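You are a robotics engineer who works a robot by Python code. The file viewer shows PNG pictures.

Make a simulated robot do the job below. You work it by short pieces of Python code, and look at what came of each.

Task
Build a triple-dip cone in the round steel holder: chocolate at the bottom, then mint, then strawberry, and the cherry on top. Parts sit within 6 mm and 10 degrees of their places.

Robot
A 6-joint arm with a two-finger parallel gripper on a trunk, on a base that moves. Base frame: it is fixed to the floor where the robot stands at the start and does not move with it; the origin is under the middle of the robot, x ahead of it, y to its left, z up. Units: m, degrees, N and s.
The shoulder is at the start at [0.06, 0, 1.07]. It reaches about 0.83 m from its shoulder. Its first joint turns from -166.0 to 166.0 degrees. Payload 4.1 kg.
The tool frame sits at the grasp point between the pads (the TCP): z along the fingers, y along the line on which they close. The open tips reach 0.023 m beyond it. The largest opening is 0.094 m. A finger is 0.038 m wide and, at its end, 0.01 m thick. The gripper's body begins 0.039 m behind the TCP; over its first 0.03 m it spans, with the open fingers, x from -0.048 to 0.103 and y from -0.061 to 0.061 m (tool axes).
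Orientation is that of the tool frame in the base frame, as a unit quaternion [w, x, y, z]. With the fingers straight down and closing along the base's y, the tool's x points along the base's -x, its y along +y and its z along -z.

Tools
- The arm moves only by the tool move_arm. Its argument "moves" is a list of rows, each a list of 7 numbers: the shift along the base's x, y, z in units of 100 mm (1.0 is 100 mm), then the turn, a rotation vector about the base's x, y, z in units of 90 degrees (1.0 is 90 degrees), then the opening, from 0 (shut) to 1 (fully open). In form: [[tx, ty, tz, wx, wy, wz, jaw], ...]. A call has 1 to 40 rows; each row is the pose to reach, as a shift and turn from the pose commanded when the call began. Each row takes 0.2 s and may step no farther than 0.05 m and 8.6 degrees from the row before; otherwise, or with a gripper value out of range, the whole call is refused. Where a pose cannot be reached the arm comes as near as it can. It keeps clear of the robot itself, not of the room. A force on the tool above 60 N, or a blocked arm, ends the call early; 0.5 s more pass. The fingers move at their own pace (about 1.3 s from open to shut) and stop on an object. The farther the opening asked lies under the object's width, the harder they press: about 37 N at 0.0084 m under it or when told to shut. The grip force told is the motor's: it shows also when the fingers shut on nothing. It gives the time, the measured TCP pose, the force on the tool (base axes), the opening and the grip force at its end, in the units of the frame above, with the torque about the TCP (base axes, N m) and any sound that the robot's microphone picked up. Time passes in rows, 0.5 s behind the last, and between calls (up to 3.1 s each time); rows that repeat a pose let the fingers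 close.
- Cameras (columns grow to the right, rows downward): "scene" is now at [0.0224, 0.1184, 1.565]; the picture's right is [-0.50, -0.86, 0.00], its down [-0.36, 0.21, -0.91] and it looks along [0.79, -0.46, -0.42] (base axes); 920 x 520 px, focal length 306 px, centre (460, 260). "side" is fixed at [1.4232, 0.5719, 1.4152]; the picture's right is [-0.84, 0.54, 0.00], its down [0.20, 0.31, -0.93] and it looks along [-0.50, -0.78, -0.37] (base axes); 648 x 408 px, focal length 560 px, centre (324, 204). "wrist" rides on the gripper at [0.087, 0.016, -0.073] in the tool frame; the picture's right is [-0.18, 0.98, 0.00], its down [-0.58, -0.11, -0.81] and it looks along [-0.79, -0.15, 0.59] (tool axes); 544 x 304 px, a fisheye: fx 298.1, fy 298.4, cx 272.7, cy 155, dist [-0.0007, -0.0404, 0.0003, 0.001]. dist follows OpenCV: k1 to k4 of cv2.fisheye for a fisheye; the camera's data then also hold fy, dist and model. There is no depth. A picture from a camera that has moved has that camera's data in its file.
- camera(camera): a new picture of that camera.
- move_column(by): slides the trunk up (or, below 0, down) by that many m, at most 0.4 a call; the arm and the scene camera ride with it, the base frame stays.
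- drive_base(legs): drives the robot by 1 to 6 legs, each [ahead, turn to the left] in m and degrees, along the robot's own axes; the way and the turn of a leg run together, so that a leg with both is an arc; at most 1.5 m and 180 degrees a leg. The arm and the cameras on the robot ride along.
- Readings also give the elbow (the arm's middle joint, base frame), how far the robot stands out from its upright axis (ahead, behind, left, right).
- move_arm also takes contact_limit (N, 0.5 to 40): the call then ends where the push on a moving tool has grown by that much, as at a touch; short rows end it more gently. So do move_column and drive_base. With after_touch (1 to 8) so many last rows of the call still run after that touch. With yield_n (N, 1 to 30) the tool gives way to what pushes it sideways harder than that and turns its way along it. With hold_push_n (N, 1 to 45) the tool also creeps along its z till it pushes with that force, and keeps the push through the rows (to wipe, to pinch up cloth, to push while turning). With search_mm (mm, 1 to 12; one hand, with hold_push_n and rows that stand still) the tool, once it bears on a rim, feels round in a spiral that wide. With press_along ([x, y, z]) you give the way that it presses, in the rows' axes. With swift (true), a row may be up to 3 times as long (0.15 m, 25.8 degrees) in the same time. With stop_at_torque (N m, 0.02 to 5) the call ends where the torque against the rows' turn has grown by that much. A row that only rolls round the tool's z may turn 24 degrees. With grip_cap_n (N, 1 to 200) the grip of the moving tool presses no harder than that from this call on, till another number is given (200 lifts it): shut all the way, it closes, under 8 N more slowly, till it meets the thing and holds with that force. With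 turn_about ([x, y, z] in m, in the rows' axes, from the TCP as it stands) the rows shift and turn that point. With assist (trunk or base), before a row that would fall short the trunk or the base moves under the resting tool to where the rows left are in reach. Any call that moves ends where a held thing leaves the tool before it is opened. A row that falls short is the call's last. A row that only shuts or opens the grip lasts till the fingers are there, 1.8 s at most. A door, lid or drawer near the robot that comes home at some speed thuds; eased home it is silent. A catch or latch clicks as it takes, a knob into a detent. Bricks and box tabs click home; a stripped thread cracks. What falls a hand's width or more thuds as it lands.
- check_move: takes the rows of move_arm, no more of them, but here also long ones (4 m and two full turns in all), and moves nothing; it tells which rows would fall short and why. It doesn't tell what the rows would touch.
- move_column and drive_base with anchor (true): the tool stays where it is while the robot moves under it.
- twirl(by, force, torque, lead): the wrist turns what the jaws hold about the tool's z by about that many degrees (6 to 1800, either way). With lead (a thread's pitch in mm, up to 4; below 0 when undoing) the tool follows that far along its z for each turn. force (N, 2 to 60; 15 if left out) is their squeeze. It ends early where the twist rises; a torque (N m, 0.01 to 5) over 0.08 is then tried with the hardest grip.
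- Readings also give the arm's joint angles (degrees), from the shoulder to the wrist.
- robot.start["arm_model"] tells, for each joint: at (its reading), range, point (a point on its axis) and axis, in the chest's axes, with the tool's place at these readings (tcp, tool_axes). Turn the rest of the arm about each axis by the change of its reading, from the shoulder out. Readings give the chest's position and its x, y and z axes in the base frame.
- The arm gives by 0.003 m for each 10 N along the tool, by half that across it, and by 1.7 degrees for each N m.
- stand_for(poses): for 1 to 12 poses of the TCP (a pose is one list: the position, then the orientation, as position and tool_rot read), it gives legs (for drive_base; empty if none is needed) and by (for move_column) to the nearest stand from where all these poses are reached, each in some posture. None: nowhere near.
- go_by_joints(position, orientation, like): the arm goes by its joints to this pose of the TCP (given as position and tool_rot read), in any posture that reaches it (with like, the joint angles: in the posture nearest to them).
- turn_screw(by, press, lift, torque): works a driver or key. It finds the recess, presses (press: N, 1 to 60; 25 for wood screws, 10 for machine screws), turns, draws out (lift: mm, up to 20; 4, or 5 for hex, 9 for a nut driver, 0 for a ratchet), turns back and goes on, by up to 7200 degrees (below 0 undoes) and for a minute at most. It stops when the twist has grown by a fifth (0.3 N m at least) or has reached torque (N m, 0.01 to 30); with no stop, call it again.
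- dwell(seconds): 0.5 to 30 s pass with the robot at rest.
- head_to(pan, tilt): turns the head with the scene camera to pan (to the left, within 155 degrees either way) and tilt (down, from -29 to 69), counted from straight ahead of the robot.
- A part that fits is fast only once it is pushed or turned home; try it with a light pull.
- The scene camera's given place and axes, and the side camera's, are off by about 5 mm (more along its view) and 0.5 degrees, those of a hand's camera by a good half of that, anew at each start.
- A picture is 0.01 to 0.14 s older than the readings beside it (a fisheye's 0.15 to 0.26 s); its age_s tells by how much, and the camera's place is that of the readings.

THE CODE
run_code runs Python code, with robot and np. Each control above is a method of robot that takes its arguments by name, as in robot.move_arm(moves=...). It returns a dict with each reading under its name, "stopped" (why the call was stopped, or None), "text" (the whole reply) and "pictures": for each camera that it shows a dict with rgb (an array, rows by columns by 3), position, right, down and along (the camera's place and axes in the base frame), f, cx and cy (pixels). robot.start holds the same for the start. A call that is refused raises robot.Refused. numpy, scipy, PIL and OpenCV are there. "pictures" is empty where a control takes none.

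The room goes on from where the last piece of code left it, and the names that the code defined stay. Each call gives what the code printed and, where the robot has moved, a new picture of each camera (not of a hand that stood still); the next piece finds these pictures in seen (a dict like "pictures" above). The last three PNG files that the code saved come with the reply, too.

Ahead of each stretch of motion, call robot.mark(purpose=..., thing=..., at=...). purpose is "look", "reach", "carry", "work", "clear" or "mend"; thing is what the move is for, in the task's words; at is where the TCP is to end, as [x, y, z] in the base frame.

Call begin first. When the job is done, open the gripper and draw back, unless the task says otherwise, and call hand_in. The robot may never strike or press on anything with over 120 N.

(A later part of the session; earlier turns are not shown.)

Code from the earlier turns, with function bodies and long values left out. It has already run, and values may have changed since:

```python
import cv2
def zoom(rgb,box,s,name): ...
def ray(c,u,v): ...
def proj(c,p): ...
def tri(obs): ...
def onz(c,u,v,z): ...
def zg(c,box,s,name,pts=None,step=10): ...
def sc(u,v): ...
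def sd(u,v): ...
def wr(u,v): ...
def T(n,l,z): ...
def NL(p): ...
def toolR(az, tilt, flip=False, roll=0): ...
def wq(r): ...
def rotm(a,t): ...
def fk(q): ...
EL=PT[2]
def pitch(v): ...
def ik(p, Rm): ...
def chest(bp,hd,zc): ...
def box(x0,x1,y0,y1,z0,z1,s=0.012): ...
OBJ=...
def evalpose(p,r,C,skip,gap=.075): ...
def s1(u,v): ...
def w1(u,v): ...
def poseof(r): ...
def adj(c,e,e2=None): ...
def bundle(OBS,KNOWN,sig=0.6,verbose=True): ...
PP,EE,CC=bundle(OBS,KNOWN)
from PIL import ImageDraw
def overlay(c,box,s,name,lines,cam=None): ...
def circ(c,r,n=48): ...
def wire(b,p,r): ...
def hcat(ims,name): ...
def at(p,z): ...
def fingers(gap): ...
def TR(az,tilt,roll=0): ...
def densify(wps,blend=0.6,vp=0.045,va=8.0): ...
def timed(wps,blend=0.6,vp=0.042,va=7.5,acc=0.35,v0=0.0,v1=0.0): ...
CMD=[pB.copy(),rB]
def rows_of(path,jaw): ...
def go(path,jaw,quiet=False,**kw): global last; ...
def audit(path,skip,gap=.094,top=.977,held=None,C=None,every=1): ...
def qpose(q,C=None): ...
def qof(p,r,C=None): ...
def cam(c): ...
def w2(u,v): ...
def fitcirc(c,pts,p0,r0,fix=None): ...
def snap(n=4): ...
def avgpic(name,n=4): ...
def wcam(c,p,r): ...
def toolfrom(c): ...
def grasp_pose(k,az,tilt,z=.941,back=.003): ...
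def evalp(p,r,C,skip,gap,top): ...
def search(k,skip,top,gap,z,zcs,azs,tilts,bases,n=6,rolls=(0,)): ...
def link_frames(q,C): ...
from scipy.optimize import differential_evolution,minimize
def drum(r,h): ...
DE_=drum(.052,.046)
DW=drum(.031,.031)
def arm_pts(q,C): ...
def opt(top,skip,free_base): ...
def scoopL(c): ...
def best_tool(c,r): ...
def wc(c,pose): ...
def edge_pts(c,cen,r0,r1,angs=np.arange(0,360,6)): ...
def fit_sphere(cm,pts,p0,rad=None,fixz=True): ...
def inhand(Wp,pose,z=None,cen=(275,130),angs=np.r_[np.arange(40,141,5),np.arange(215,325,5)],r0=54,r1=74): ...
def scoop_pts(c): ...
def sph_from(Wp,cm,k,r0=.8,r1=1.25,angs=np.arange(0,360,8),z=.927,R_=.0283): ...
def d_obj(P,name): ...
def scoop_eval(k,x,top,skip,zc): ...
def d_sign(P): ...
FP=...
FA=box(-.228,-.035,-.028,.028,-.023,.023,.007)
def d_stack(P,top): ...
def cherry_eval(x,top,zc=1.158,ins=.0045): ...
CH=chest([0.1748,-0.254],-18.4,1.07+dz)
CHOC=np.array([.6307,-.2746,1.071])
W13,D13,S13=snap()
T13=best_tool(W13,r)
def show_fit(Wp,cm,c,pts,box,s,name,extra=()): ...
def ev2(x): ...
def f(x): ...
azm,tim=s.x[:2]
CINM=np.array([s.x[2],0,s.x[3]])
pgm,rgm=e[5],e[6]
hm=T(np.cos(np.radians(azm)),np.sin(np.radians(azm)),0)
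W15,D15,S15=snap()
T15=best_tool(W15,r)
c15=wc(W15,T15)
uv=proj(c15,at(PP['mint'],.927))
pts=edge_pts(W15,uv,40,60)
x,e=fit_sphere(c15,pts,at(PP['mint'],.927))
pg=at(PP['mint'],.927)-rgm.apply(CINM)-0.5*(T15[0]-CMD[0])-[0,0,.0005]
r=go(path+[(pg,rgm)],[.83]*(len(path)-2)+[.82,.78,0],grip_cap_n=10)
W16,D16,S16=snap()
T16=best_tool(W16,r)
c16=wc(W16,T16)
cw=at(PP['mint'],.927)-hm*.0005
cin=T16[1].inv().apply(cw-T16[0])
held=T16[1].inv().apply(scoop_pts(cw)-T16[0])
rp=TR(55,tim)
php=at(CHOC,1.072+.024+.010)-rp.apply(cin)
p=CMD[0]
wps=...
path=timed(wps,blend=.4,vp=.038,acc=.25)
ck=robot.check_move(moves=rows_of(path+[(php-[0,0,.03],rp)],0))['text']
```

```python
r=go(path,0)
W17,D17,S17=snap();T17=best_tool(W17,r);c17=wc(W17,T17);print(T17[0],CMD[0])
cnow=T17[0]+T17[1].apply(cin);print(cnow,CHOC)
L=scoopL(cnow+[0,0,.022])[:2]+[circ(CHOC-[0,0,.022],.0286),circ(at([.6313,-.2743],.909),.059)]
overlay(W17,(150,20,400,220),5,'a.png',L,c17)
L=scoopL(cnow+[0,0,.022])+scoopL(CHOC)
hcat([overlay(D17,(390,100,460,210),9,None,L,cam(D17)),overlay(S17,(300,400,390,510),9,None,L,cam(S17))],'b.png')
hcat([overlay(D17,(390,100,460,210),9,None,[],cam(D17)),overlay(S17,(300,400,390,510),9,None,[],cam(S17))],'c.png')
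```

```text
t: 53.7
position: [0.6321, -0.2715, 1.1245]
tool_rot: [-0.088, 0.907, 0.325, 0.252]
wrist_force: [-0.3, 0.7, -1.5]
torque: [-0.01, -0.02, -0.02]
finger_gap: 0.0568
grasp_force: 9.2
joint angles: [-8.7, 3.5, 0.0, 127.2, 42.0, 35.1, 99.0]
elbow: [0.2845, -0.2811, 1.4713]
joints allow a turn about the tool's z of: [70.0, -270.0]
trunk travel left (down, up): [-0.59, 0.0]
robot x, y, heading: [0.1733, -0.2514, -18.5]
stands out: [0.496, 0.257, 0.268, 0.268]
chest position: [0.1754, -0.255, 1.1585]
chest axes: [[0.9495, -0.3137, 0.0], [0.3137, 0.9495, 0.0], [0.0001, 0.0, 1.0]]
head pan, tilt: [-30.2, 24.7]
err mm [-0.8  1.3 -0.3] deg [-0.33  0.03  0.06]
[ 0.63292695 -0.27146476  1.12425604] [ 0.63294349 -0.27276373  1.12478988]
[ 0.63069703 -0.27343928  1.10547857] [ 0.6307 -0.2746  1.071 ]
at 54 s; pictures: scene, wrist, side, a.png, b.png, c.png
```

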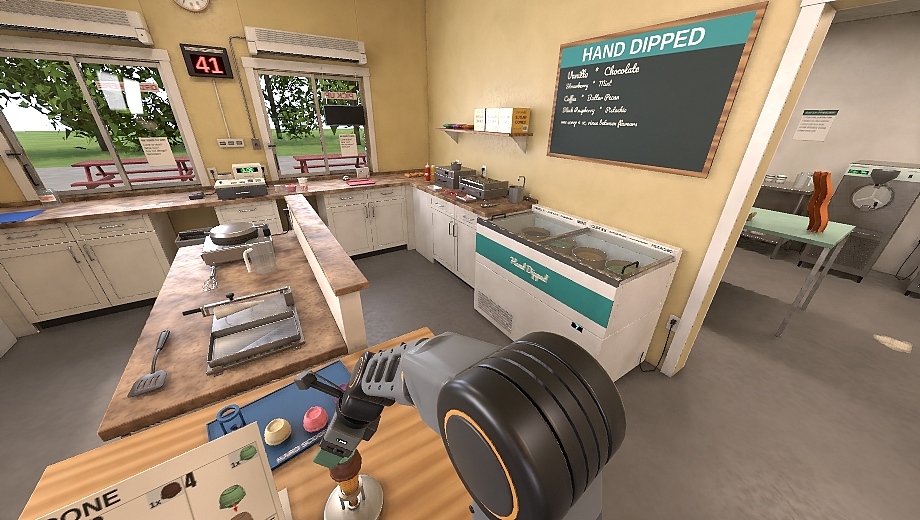

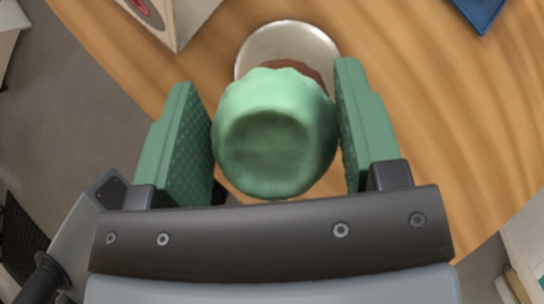

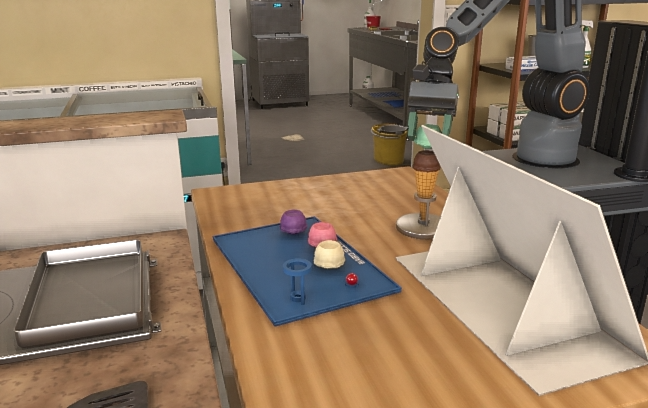

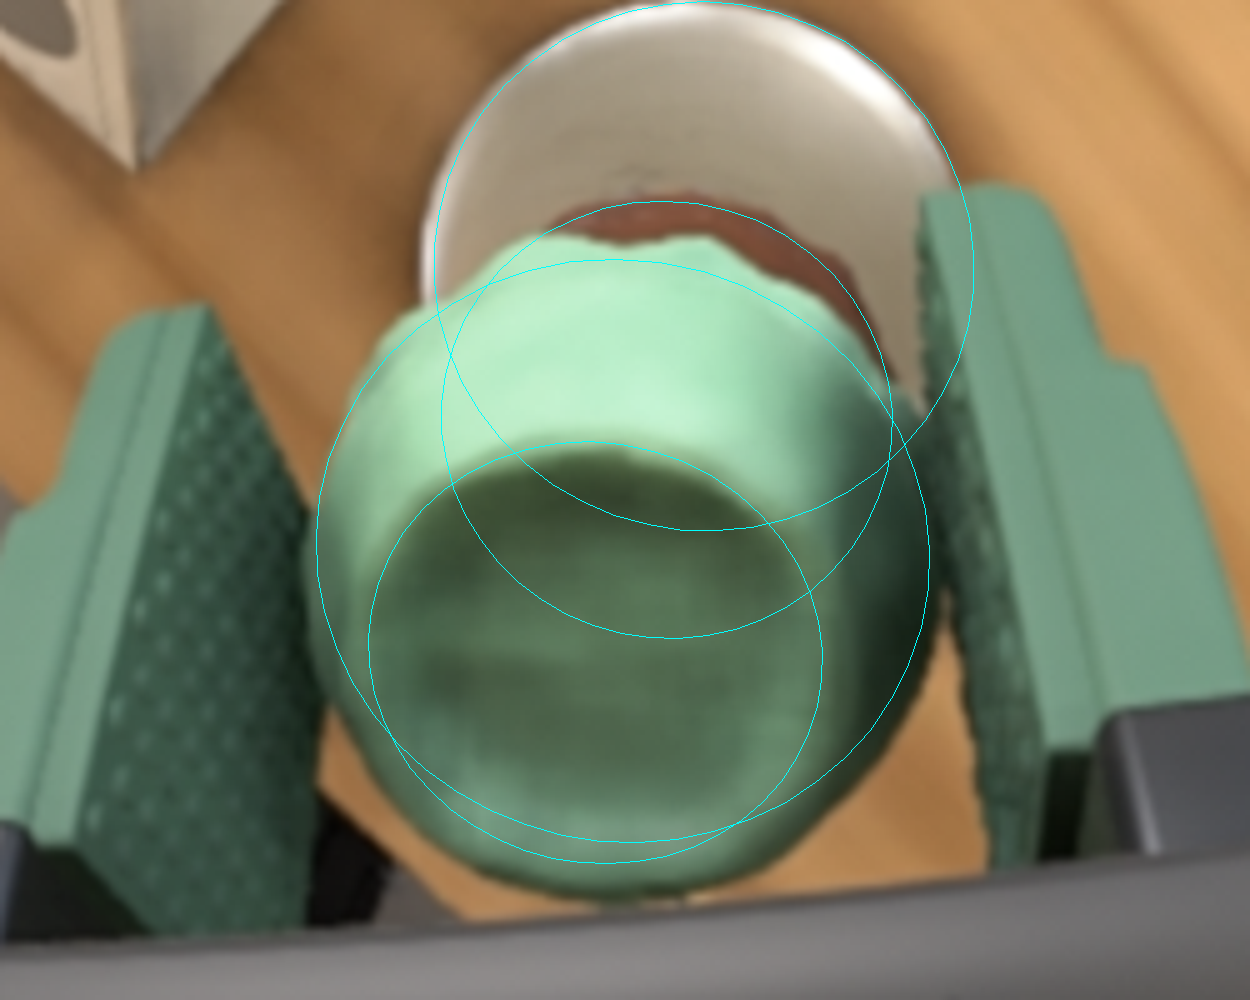

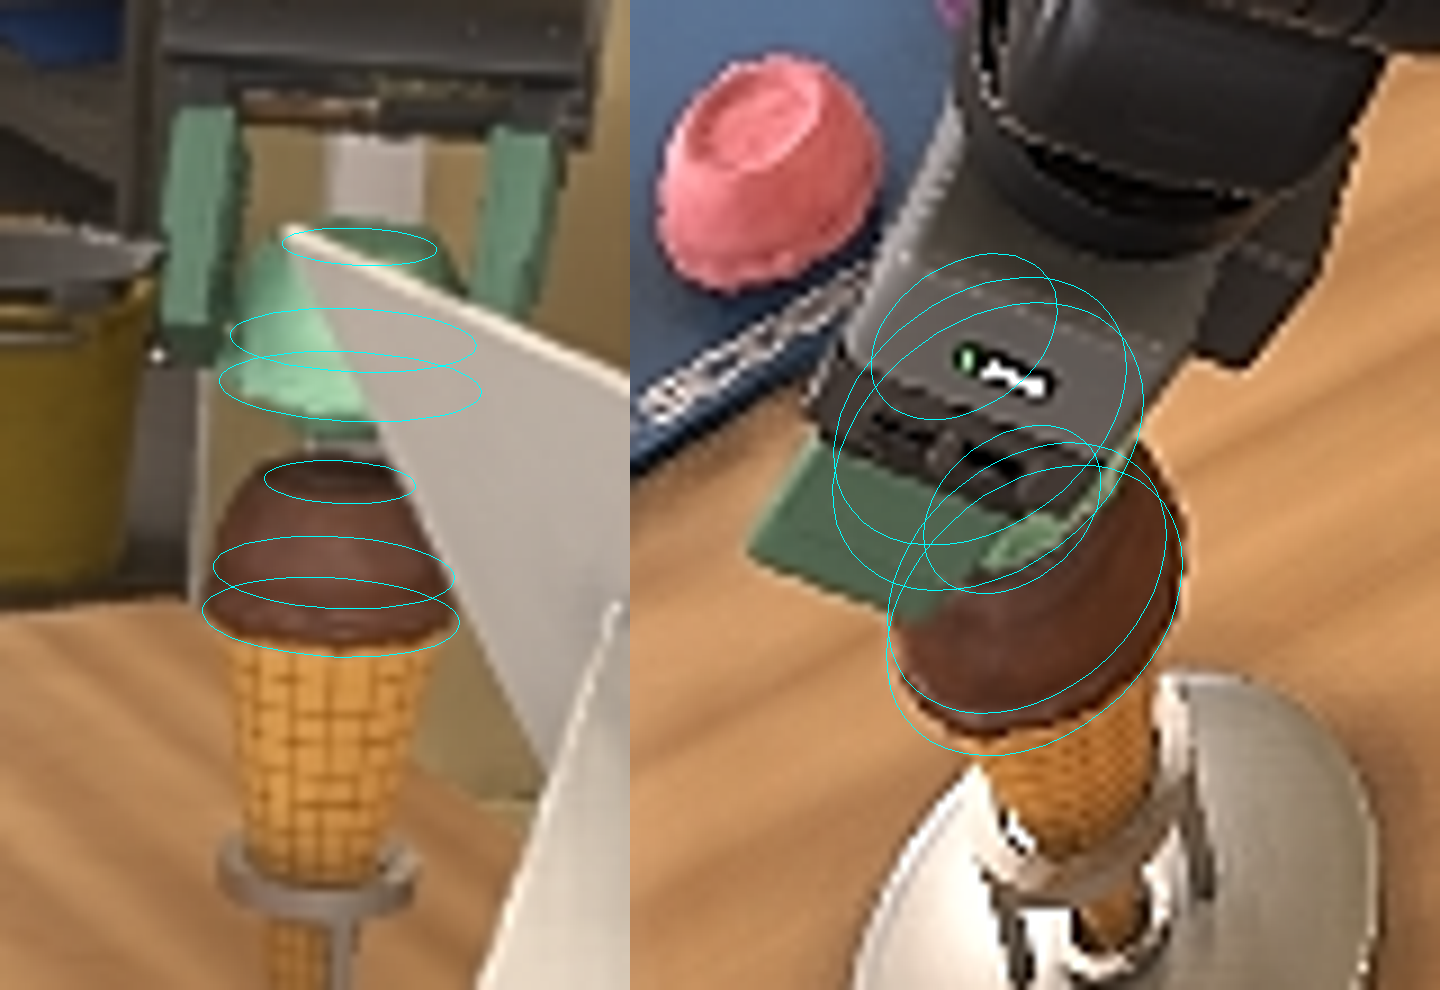

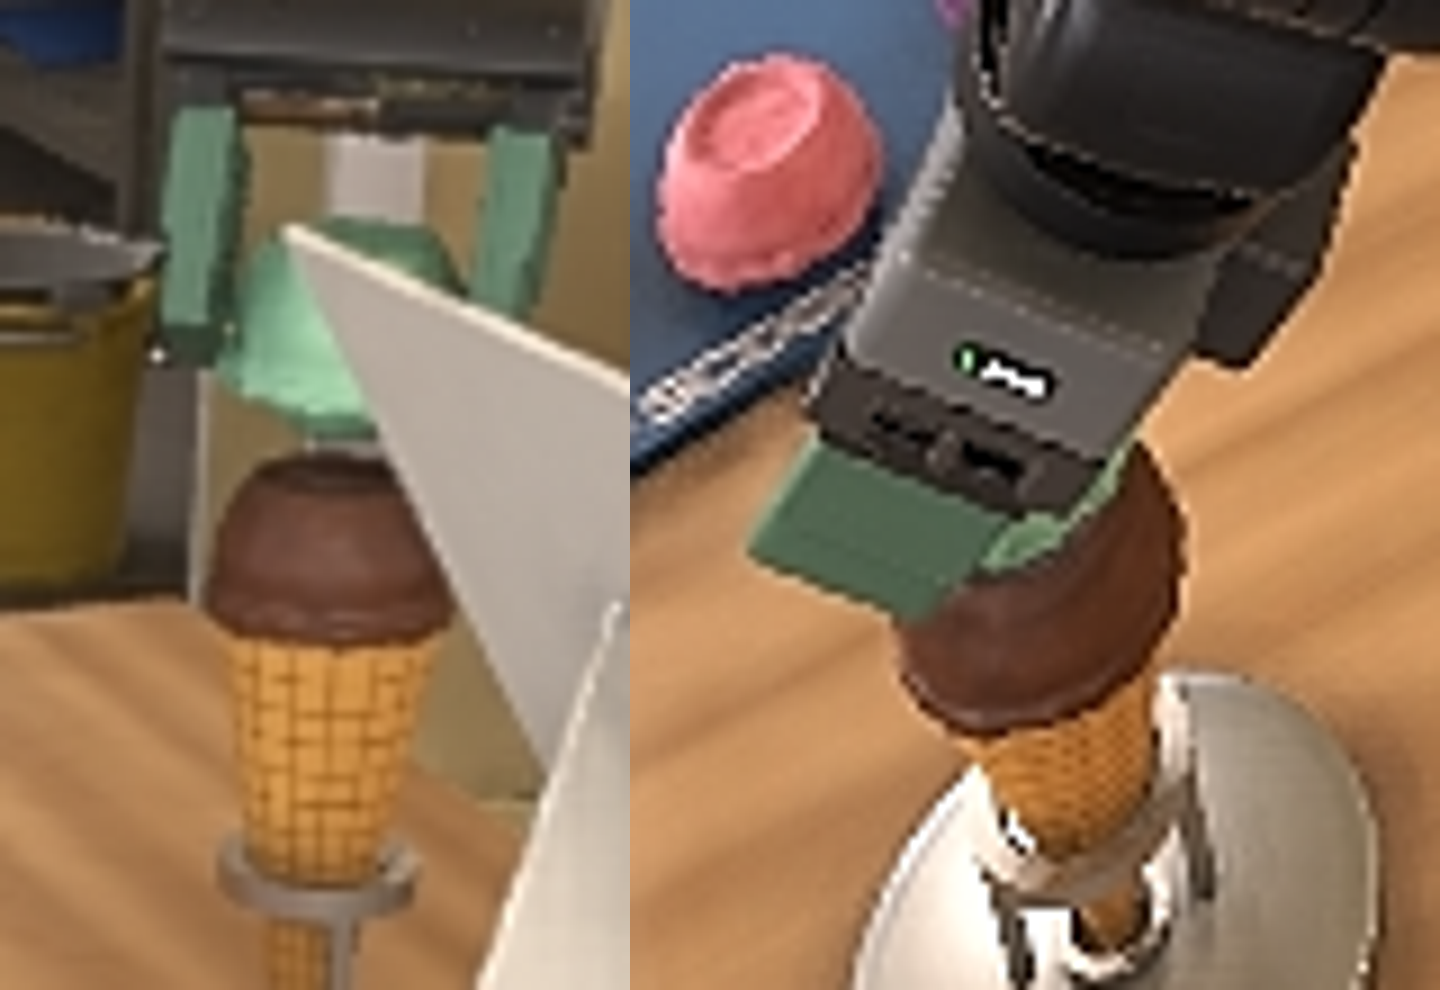

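```python
pt=CMD[0]+[0,-.0008,0]
path=[(at(pt,z),rp) for z in [1.1215,1.118,1.115]+list(np.arange(1.113,1.0985,-.002))]
r=go(path,0,contact_limit=2.0)
W18,D18,S18=snap();T18=best_tool(W18,r);c18=wc(W18,T18);print(T18[0],CMD[0])
cnow=T18[0]+T18[1].apply(cin);print(cnow,CHOC)
overlay(W18,(150,20,400,220),5,'a.png',scoopL(cnow+[0,0,.022])[:2],c18)
hcat([overlay(D18,(390,100,460,210),9,None,[],cam(D18)),overlay(S18,(300,400,390,510),9,None,[],cam(S18))],'c.png')
```

```text
t: 55.7
position: [0.6323, -0.273, 1.1093]
tool_rot: [-0.088, 0.907, 0.325, 0.252]
wrist_force: [0.8, -0.2, 1.2]
torque: [0.02, 0.0, 0.05]
finger_gap: 0.0568
grasp_force: 8.2
joint angles: [-8.6, 5.4, 0.0, 128.2, 45.0, 33.1, 95.4]
elbow: [0.298, -0.2852, 1.4694]
joints allow a turn about the tool's z of: [70.0, -260.0]
trunk travel left (down, up): [-0.589, 0.001]
robot x, y, heading: [0.1733, -0.2514, -18.5]
stands out: [0.497, 0.257, 0.268, 0.268]
chest position: [0.1753, -0.2549, 1.1585]
chest axes: [[0.9495, -0.3137, 0.0001], [0.3137, 0.9495, 0.0], [-0.0001, 0.0001, 1.0]]
head pan, tilt: [-30.2, 24.7]
stopped in row 8: the force on the tool changed by as much as was asked; the commanded pose now lies on the row's line, as far along as the tool got
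err mm [-0.6  0.6 10.3] deg [-0.33  0.03  0.06]
[ 0.63299793 -0.27259154  1.10890307] [ 0.6323 -0.273   1.1093]
[ 0.63076296 -0.27454705  1.09012421] [ 0.6307 -0.2746  1.071 ]
at 56 s; pictures: scene, wrist, side, a.png, c.png
```

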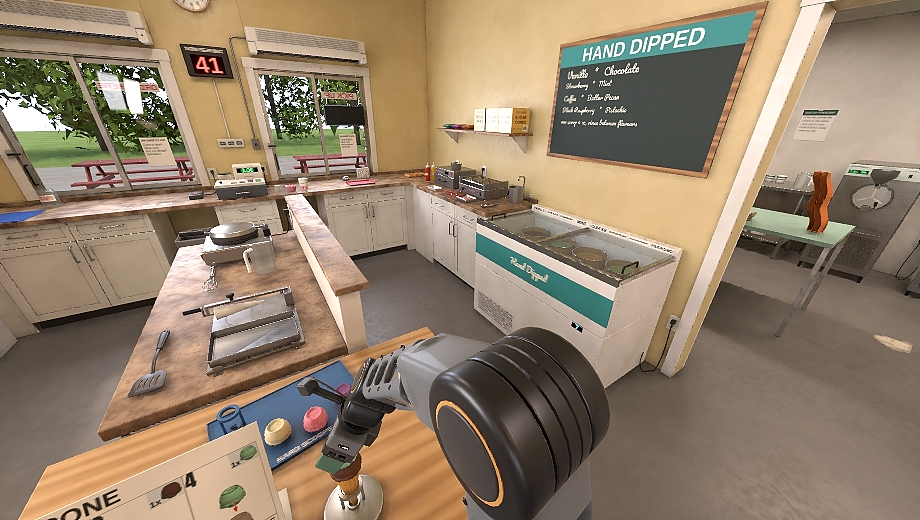

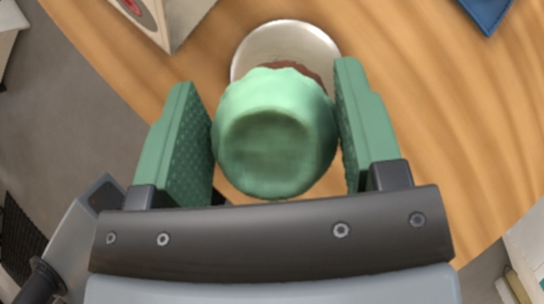

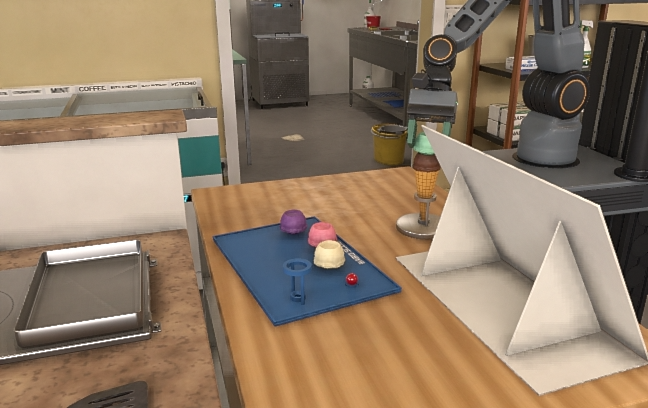

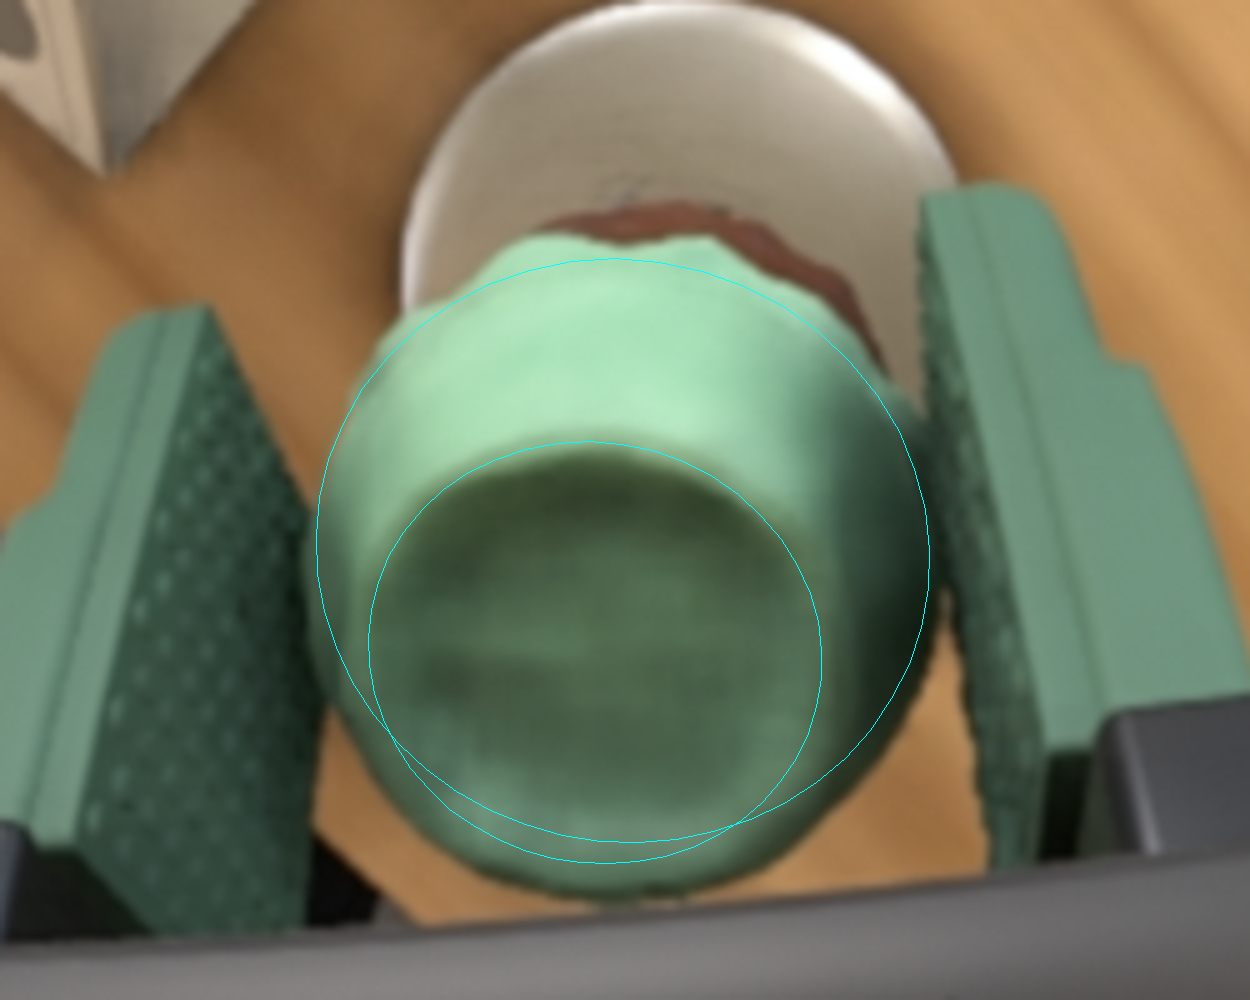

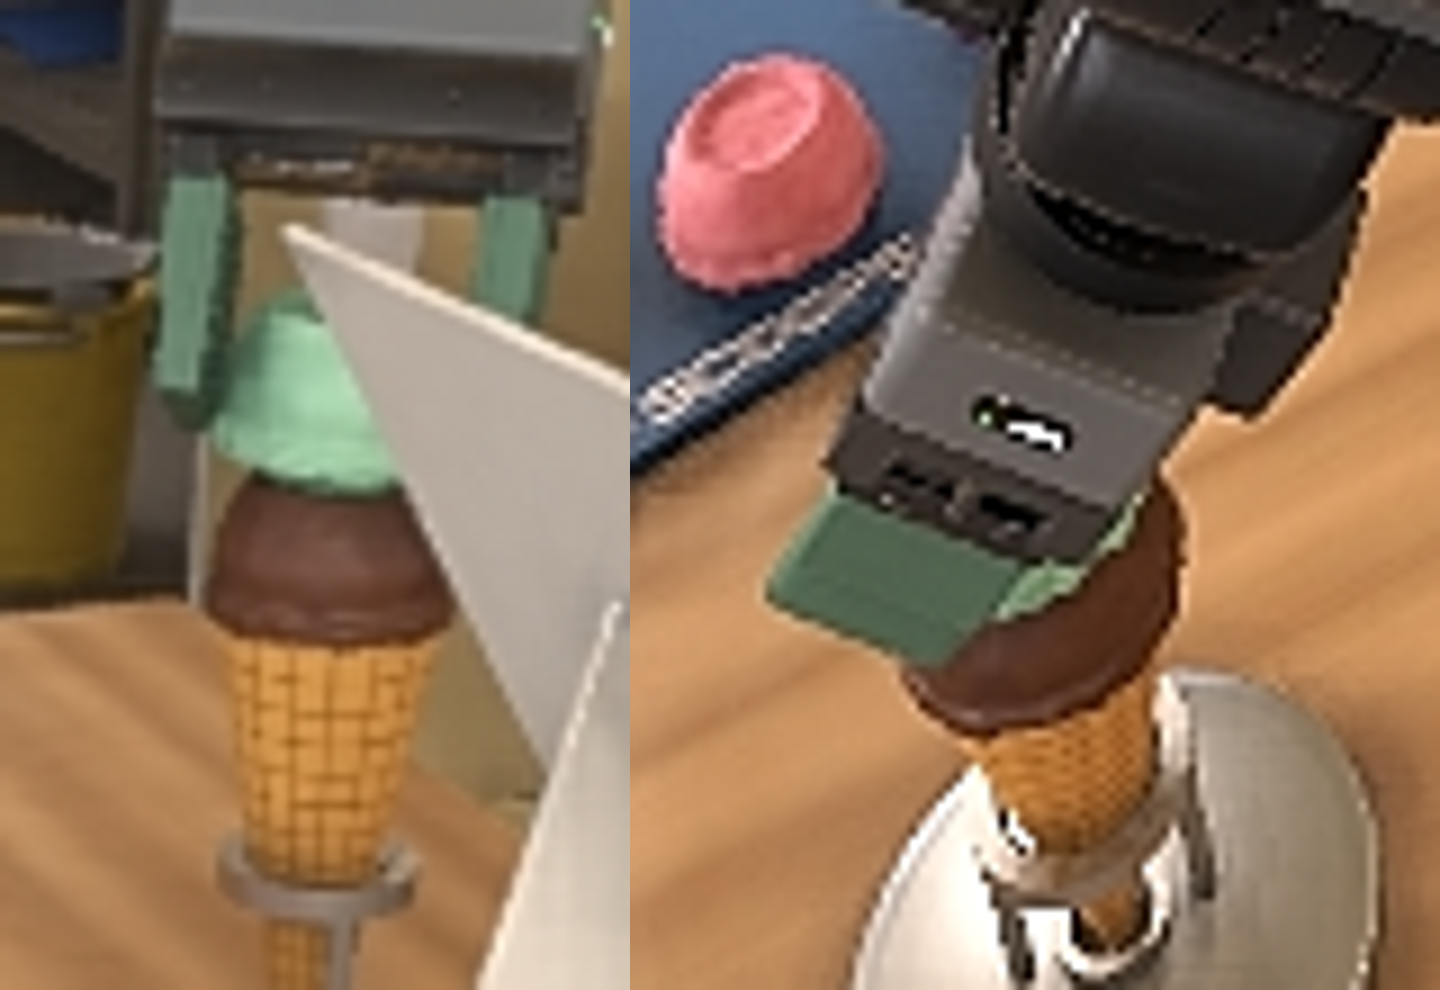

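```python
robot.mark(purpose="clear",thing="mint scoop",at=list(map(float,CMD[0])))
r=go([tuple(CMD)],.87)
W19,D19,S19=snap();T19=best_tool(W19,r);c19=wc(W19,T19);print(T19[0],CMD[0])
overlay(W19,(150,10,400,220),5,'a.png',scoopL(cnow+[0,0,.022])[:2],c19)
hcat([overlay(D19,(390,100,460,210),9,None,[],cam(D19)),overlay(S19,(300,400,390,510),9,None,[],cam(S19))],'c.png')
```

```text
t: 56.5
position: [0.6337, -0.2737, 1.1096]
tool_rot: [-0.088, 0.907, 0.325, 0.252]
wrist_force: [1.1, 0.6, -0.3]
mean force: [-0.04, 0.18, 0.26]
torque: [-0.02, 0.04, 0.0]
finger_gap: 0.082
grasp_force: 0.0
joint angles: [-8.5, 5.5, 0.0, 128.0, 44.9, 33.2, 95.3]
elbow: [0.2948, -0.2863, 1.4664]
joints allow a turn about the tool's z of: [70.0, -260.0]
trunk travel left (down, up): [-0.589, 0.001]
robot x, y, heading: [0.1733, -0.2514, -18.5]
stands out: [0.499, 0.257, 0.268, 0.268]
chest position: [0.1754, -0.255, 1.1585]
chest axes: [[0.9495, -0.3137, 0.0], [0.3137, 0.9495, -0.0001], [0.0, 0.0001, 1.0]]
head pan, tilt: [-30.2, 24.7]
err mm [ 1.4 -0.7  0.3] deg [0. 0. 0.]
[ 0.63391668 -0.27412225  1.10939077] [ 0.6323 -0.273   1.1093]
at 57 s; pictures: scene, wrist, side, a.png, c.png
```

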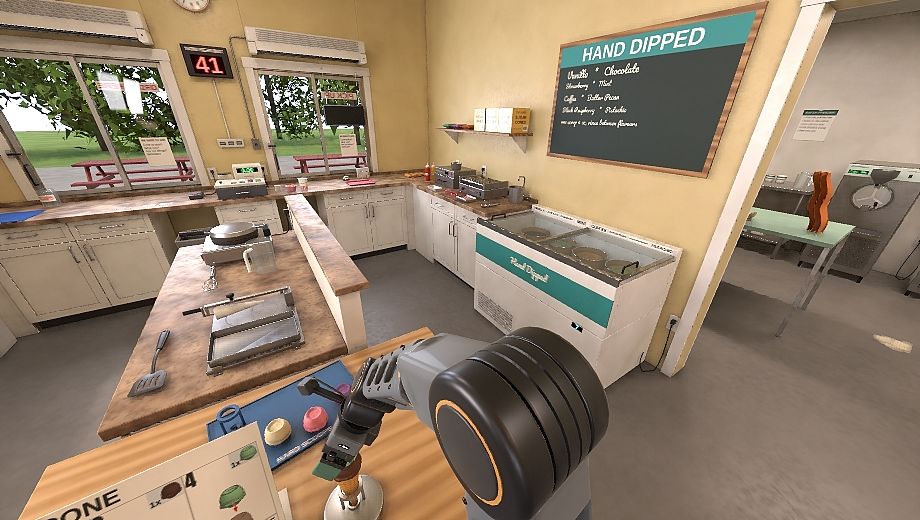

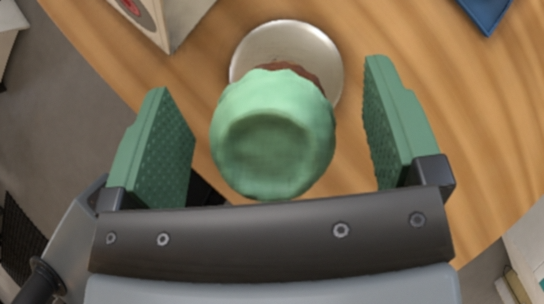

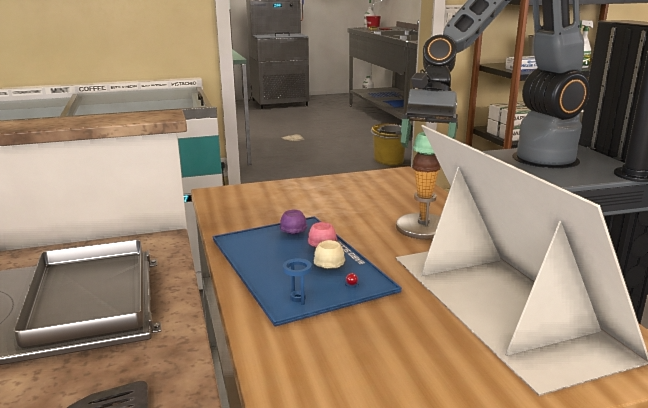

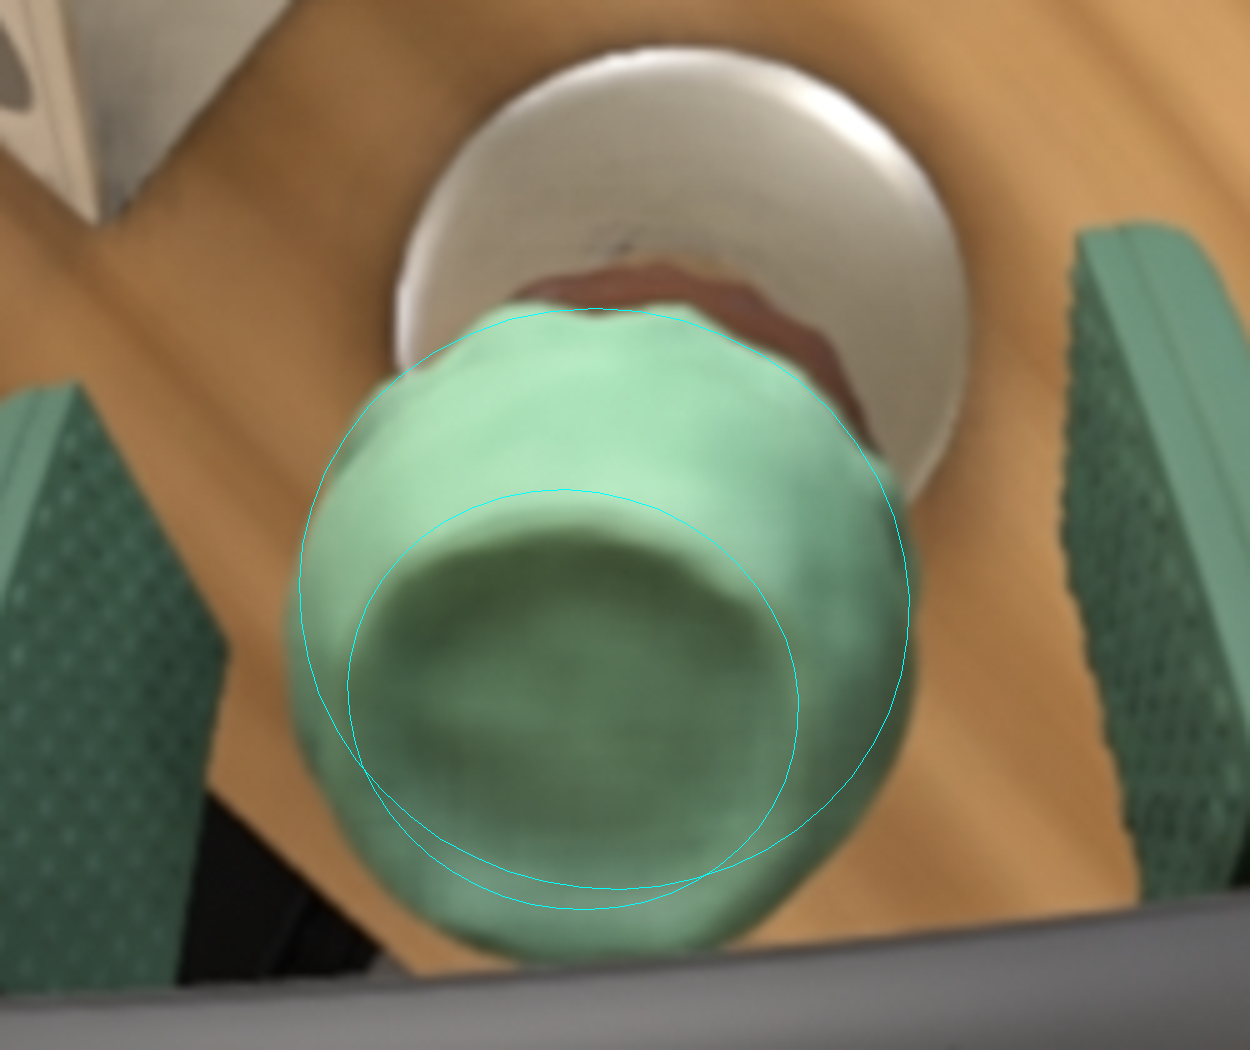

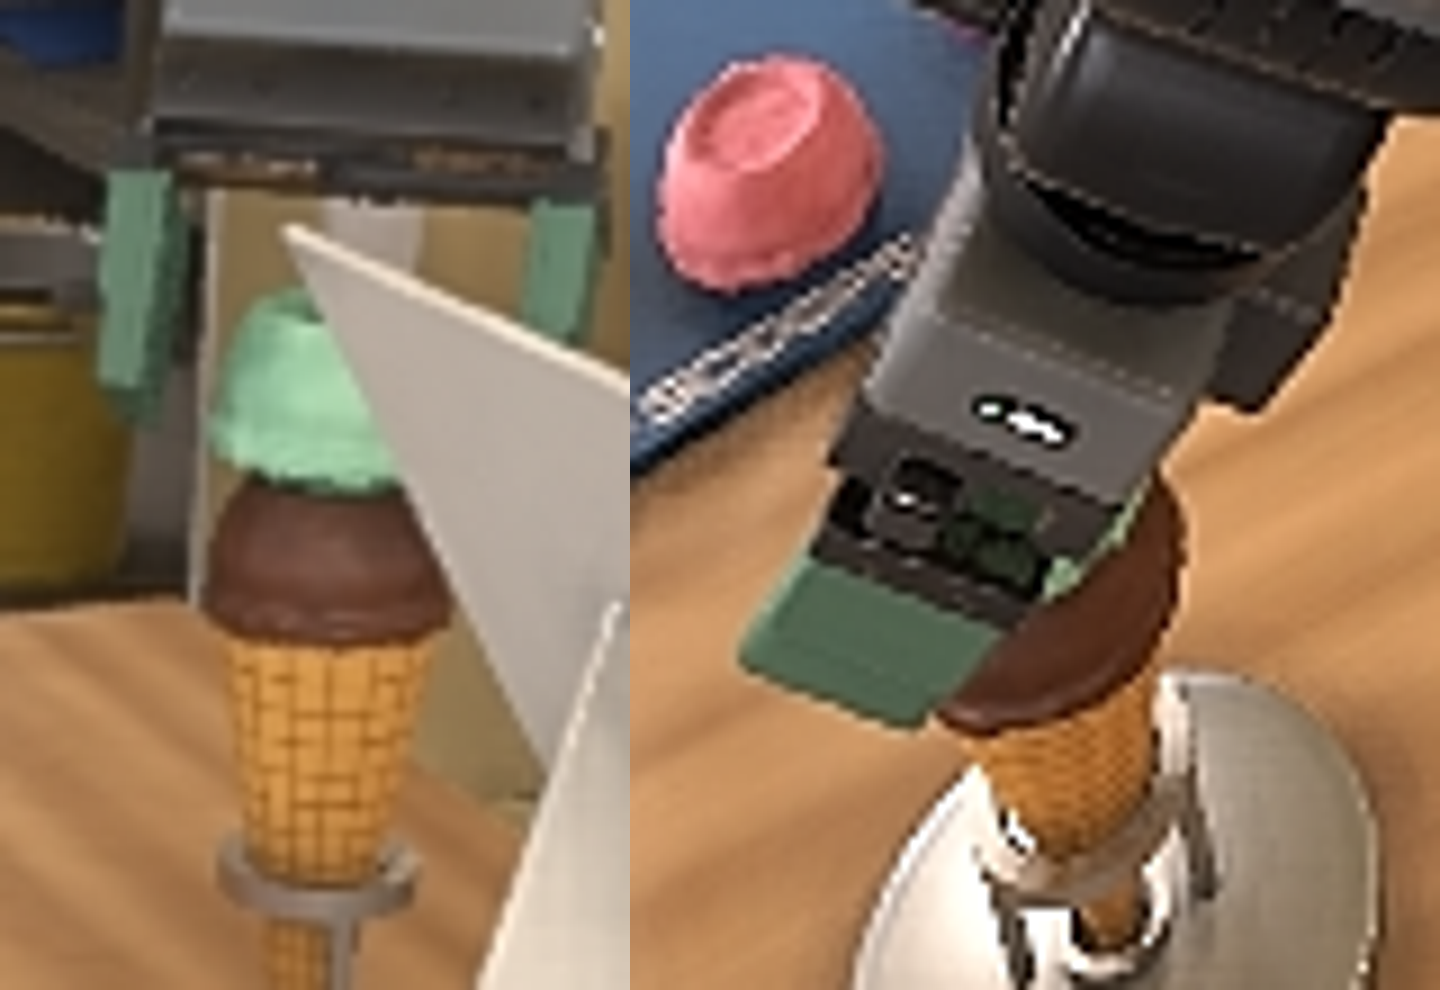

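```python
MINT=np.array([.6301,-.2755,1.113]);HOLD=MINT.copy();OBJ.pop('mint')
def hull_overlay(Dp,q,C,box_,s,cm):
    cp,cR=C;p,Rm,fr=fk(q);(w,F),(_,F2)=link_frames(q,C);el=cp+cR@(fr[1][0]@EL+fr[1][1])
    im=overlay(Dp,box_,s,None,[],cm);d=ImageDraw.Draw(im)
    for P in (F2.apply(FA)+w,F2.apply(DW)+w,F.apply(FP)+w,F.apply(DE_)+el):
        uv=((proj(cm,P)-box_[:2]+.5)*s).astype(np.float32);h=cv2.convexHull(uv)[:,0]
        d.line([tuple(x) for x in h]+[tuple(h[0])],fill=(0,255,255))
    return im
q16=qof(*T16,CH);print(q16)
hull_overlay(D16,q16,CH,(290,60,510,190),6,cam(D16)).save('a.png')
q13=qof(*T13,CH);print(q13)
hull_overlay(D13,q13,CH,(280,40,500,170),6,cam(D13)).save('b.png')
hull_overlay(S16,q16,CH,(260,340,460,520),6,cam(S16)).save('c.png')
for top in (1.154,1.113):
    def f(x):
        e=cherry_eval(x,top,zc=CH[0][2])
        return 1 if e is None else -(min(e[2]+.003,e[4])+10*min(0,e[3]-.003)+10*min(0,e[5]-.9055))
    s=differential_evolution(f,[(40,90),(25,55),(-25,25)],seed=0,maxiter=30,popsize=8,polish=False,tol=1e-3);e=cherry_eval(s.x,top,zc=CH[0][2])
    print(top,s.x.round(1),'D %.3f sign %.4f obj %.4f stack %.4f zf %.4f'%e[1:6],e[0].round(),e[6].round(4))
```

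```text
[-15.67504069  80.60598215  28.79369997   8.20572631  40.07748302
 164.79669691]
[ -7.86825766  72.6751923   41.49074484  21.13191118  24.14739273
 151.45428304]
1.154 [57.8 42.  -7.9] D 0.597 sign 0.0124 obj 0.0030 stack 0.0153 zf 0.9056 [-23.  67.  60.  57.  29.  89.] [ 0.9085 -0.1481  0.9379]
1.113 [75.4 33.5 10.6] D 0.638 sign 0.0186 obj 0.0030 stack 0.0287 zf 0.9055 [-22.  77.  37.  36.  51. 115.] [ 0.9139 -0.1484  0.9378]
at 57 s; pictures: a.png, b.png, c.png
```

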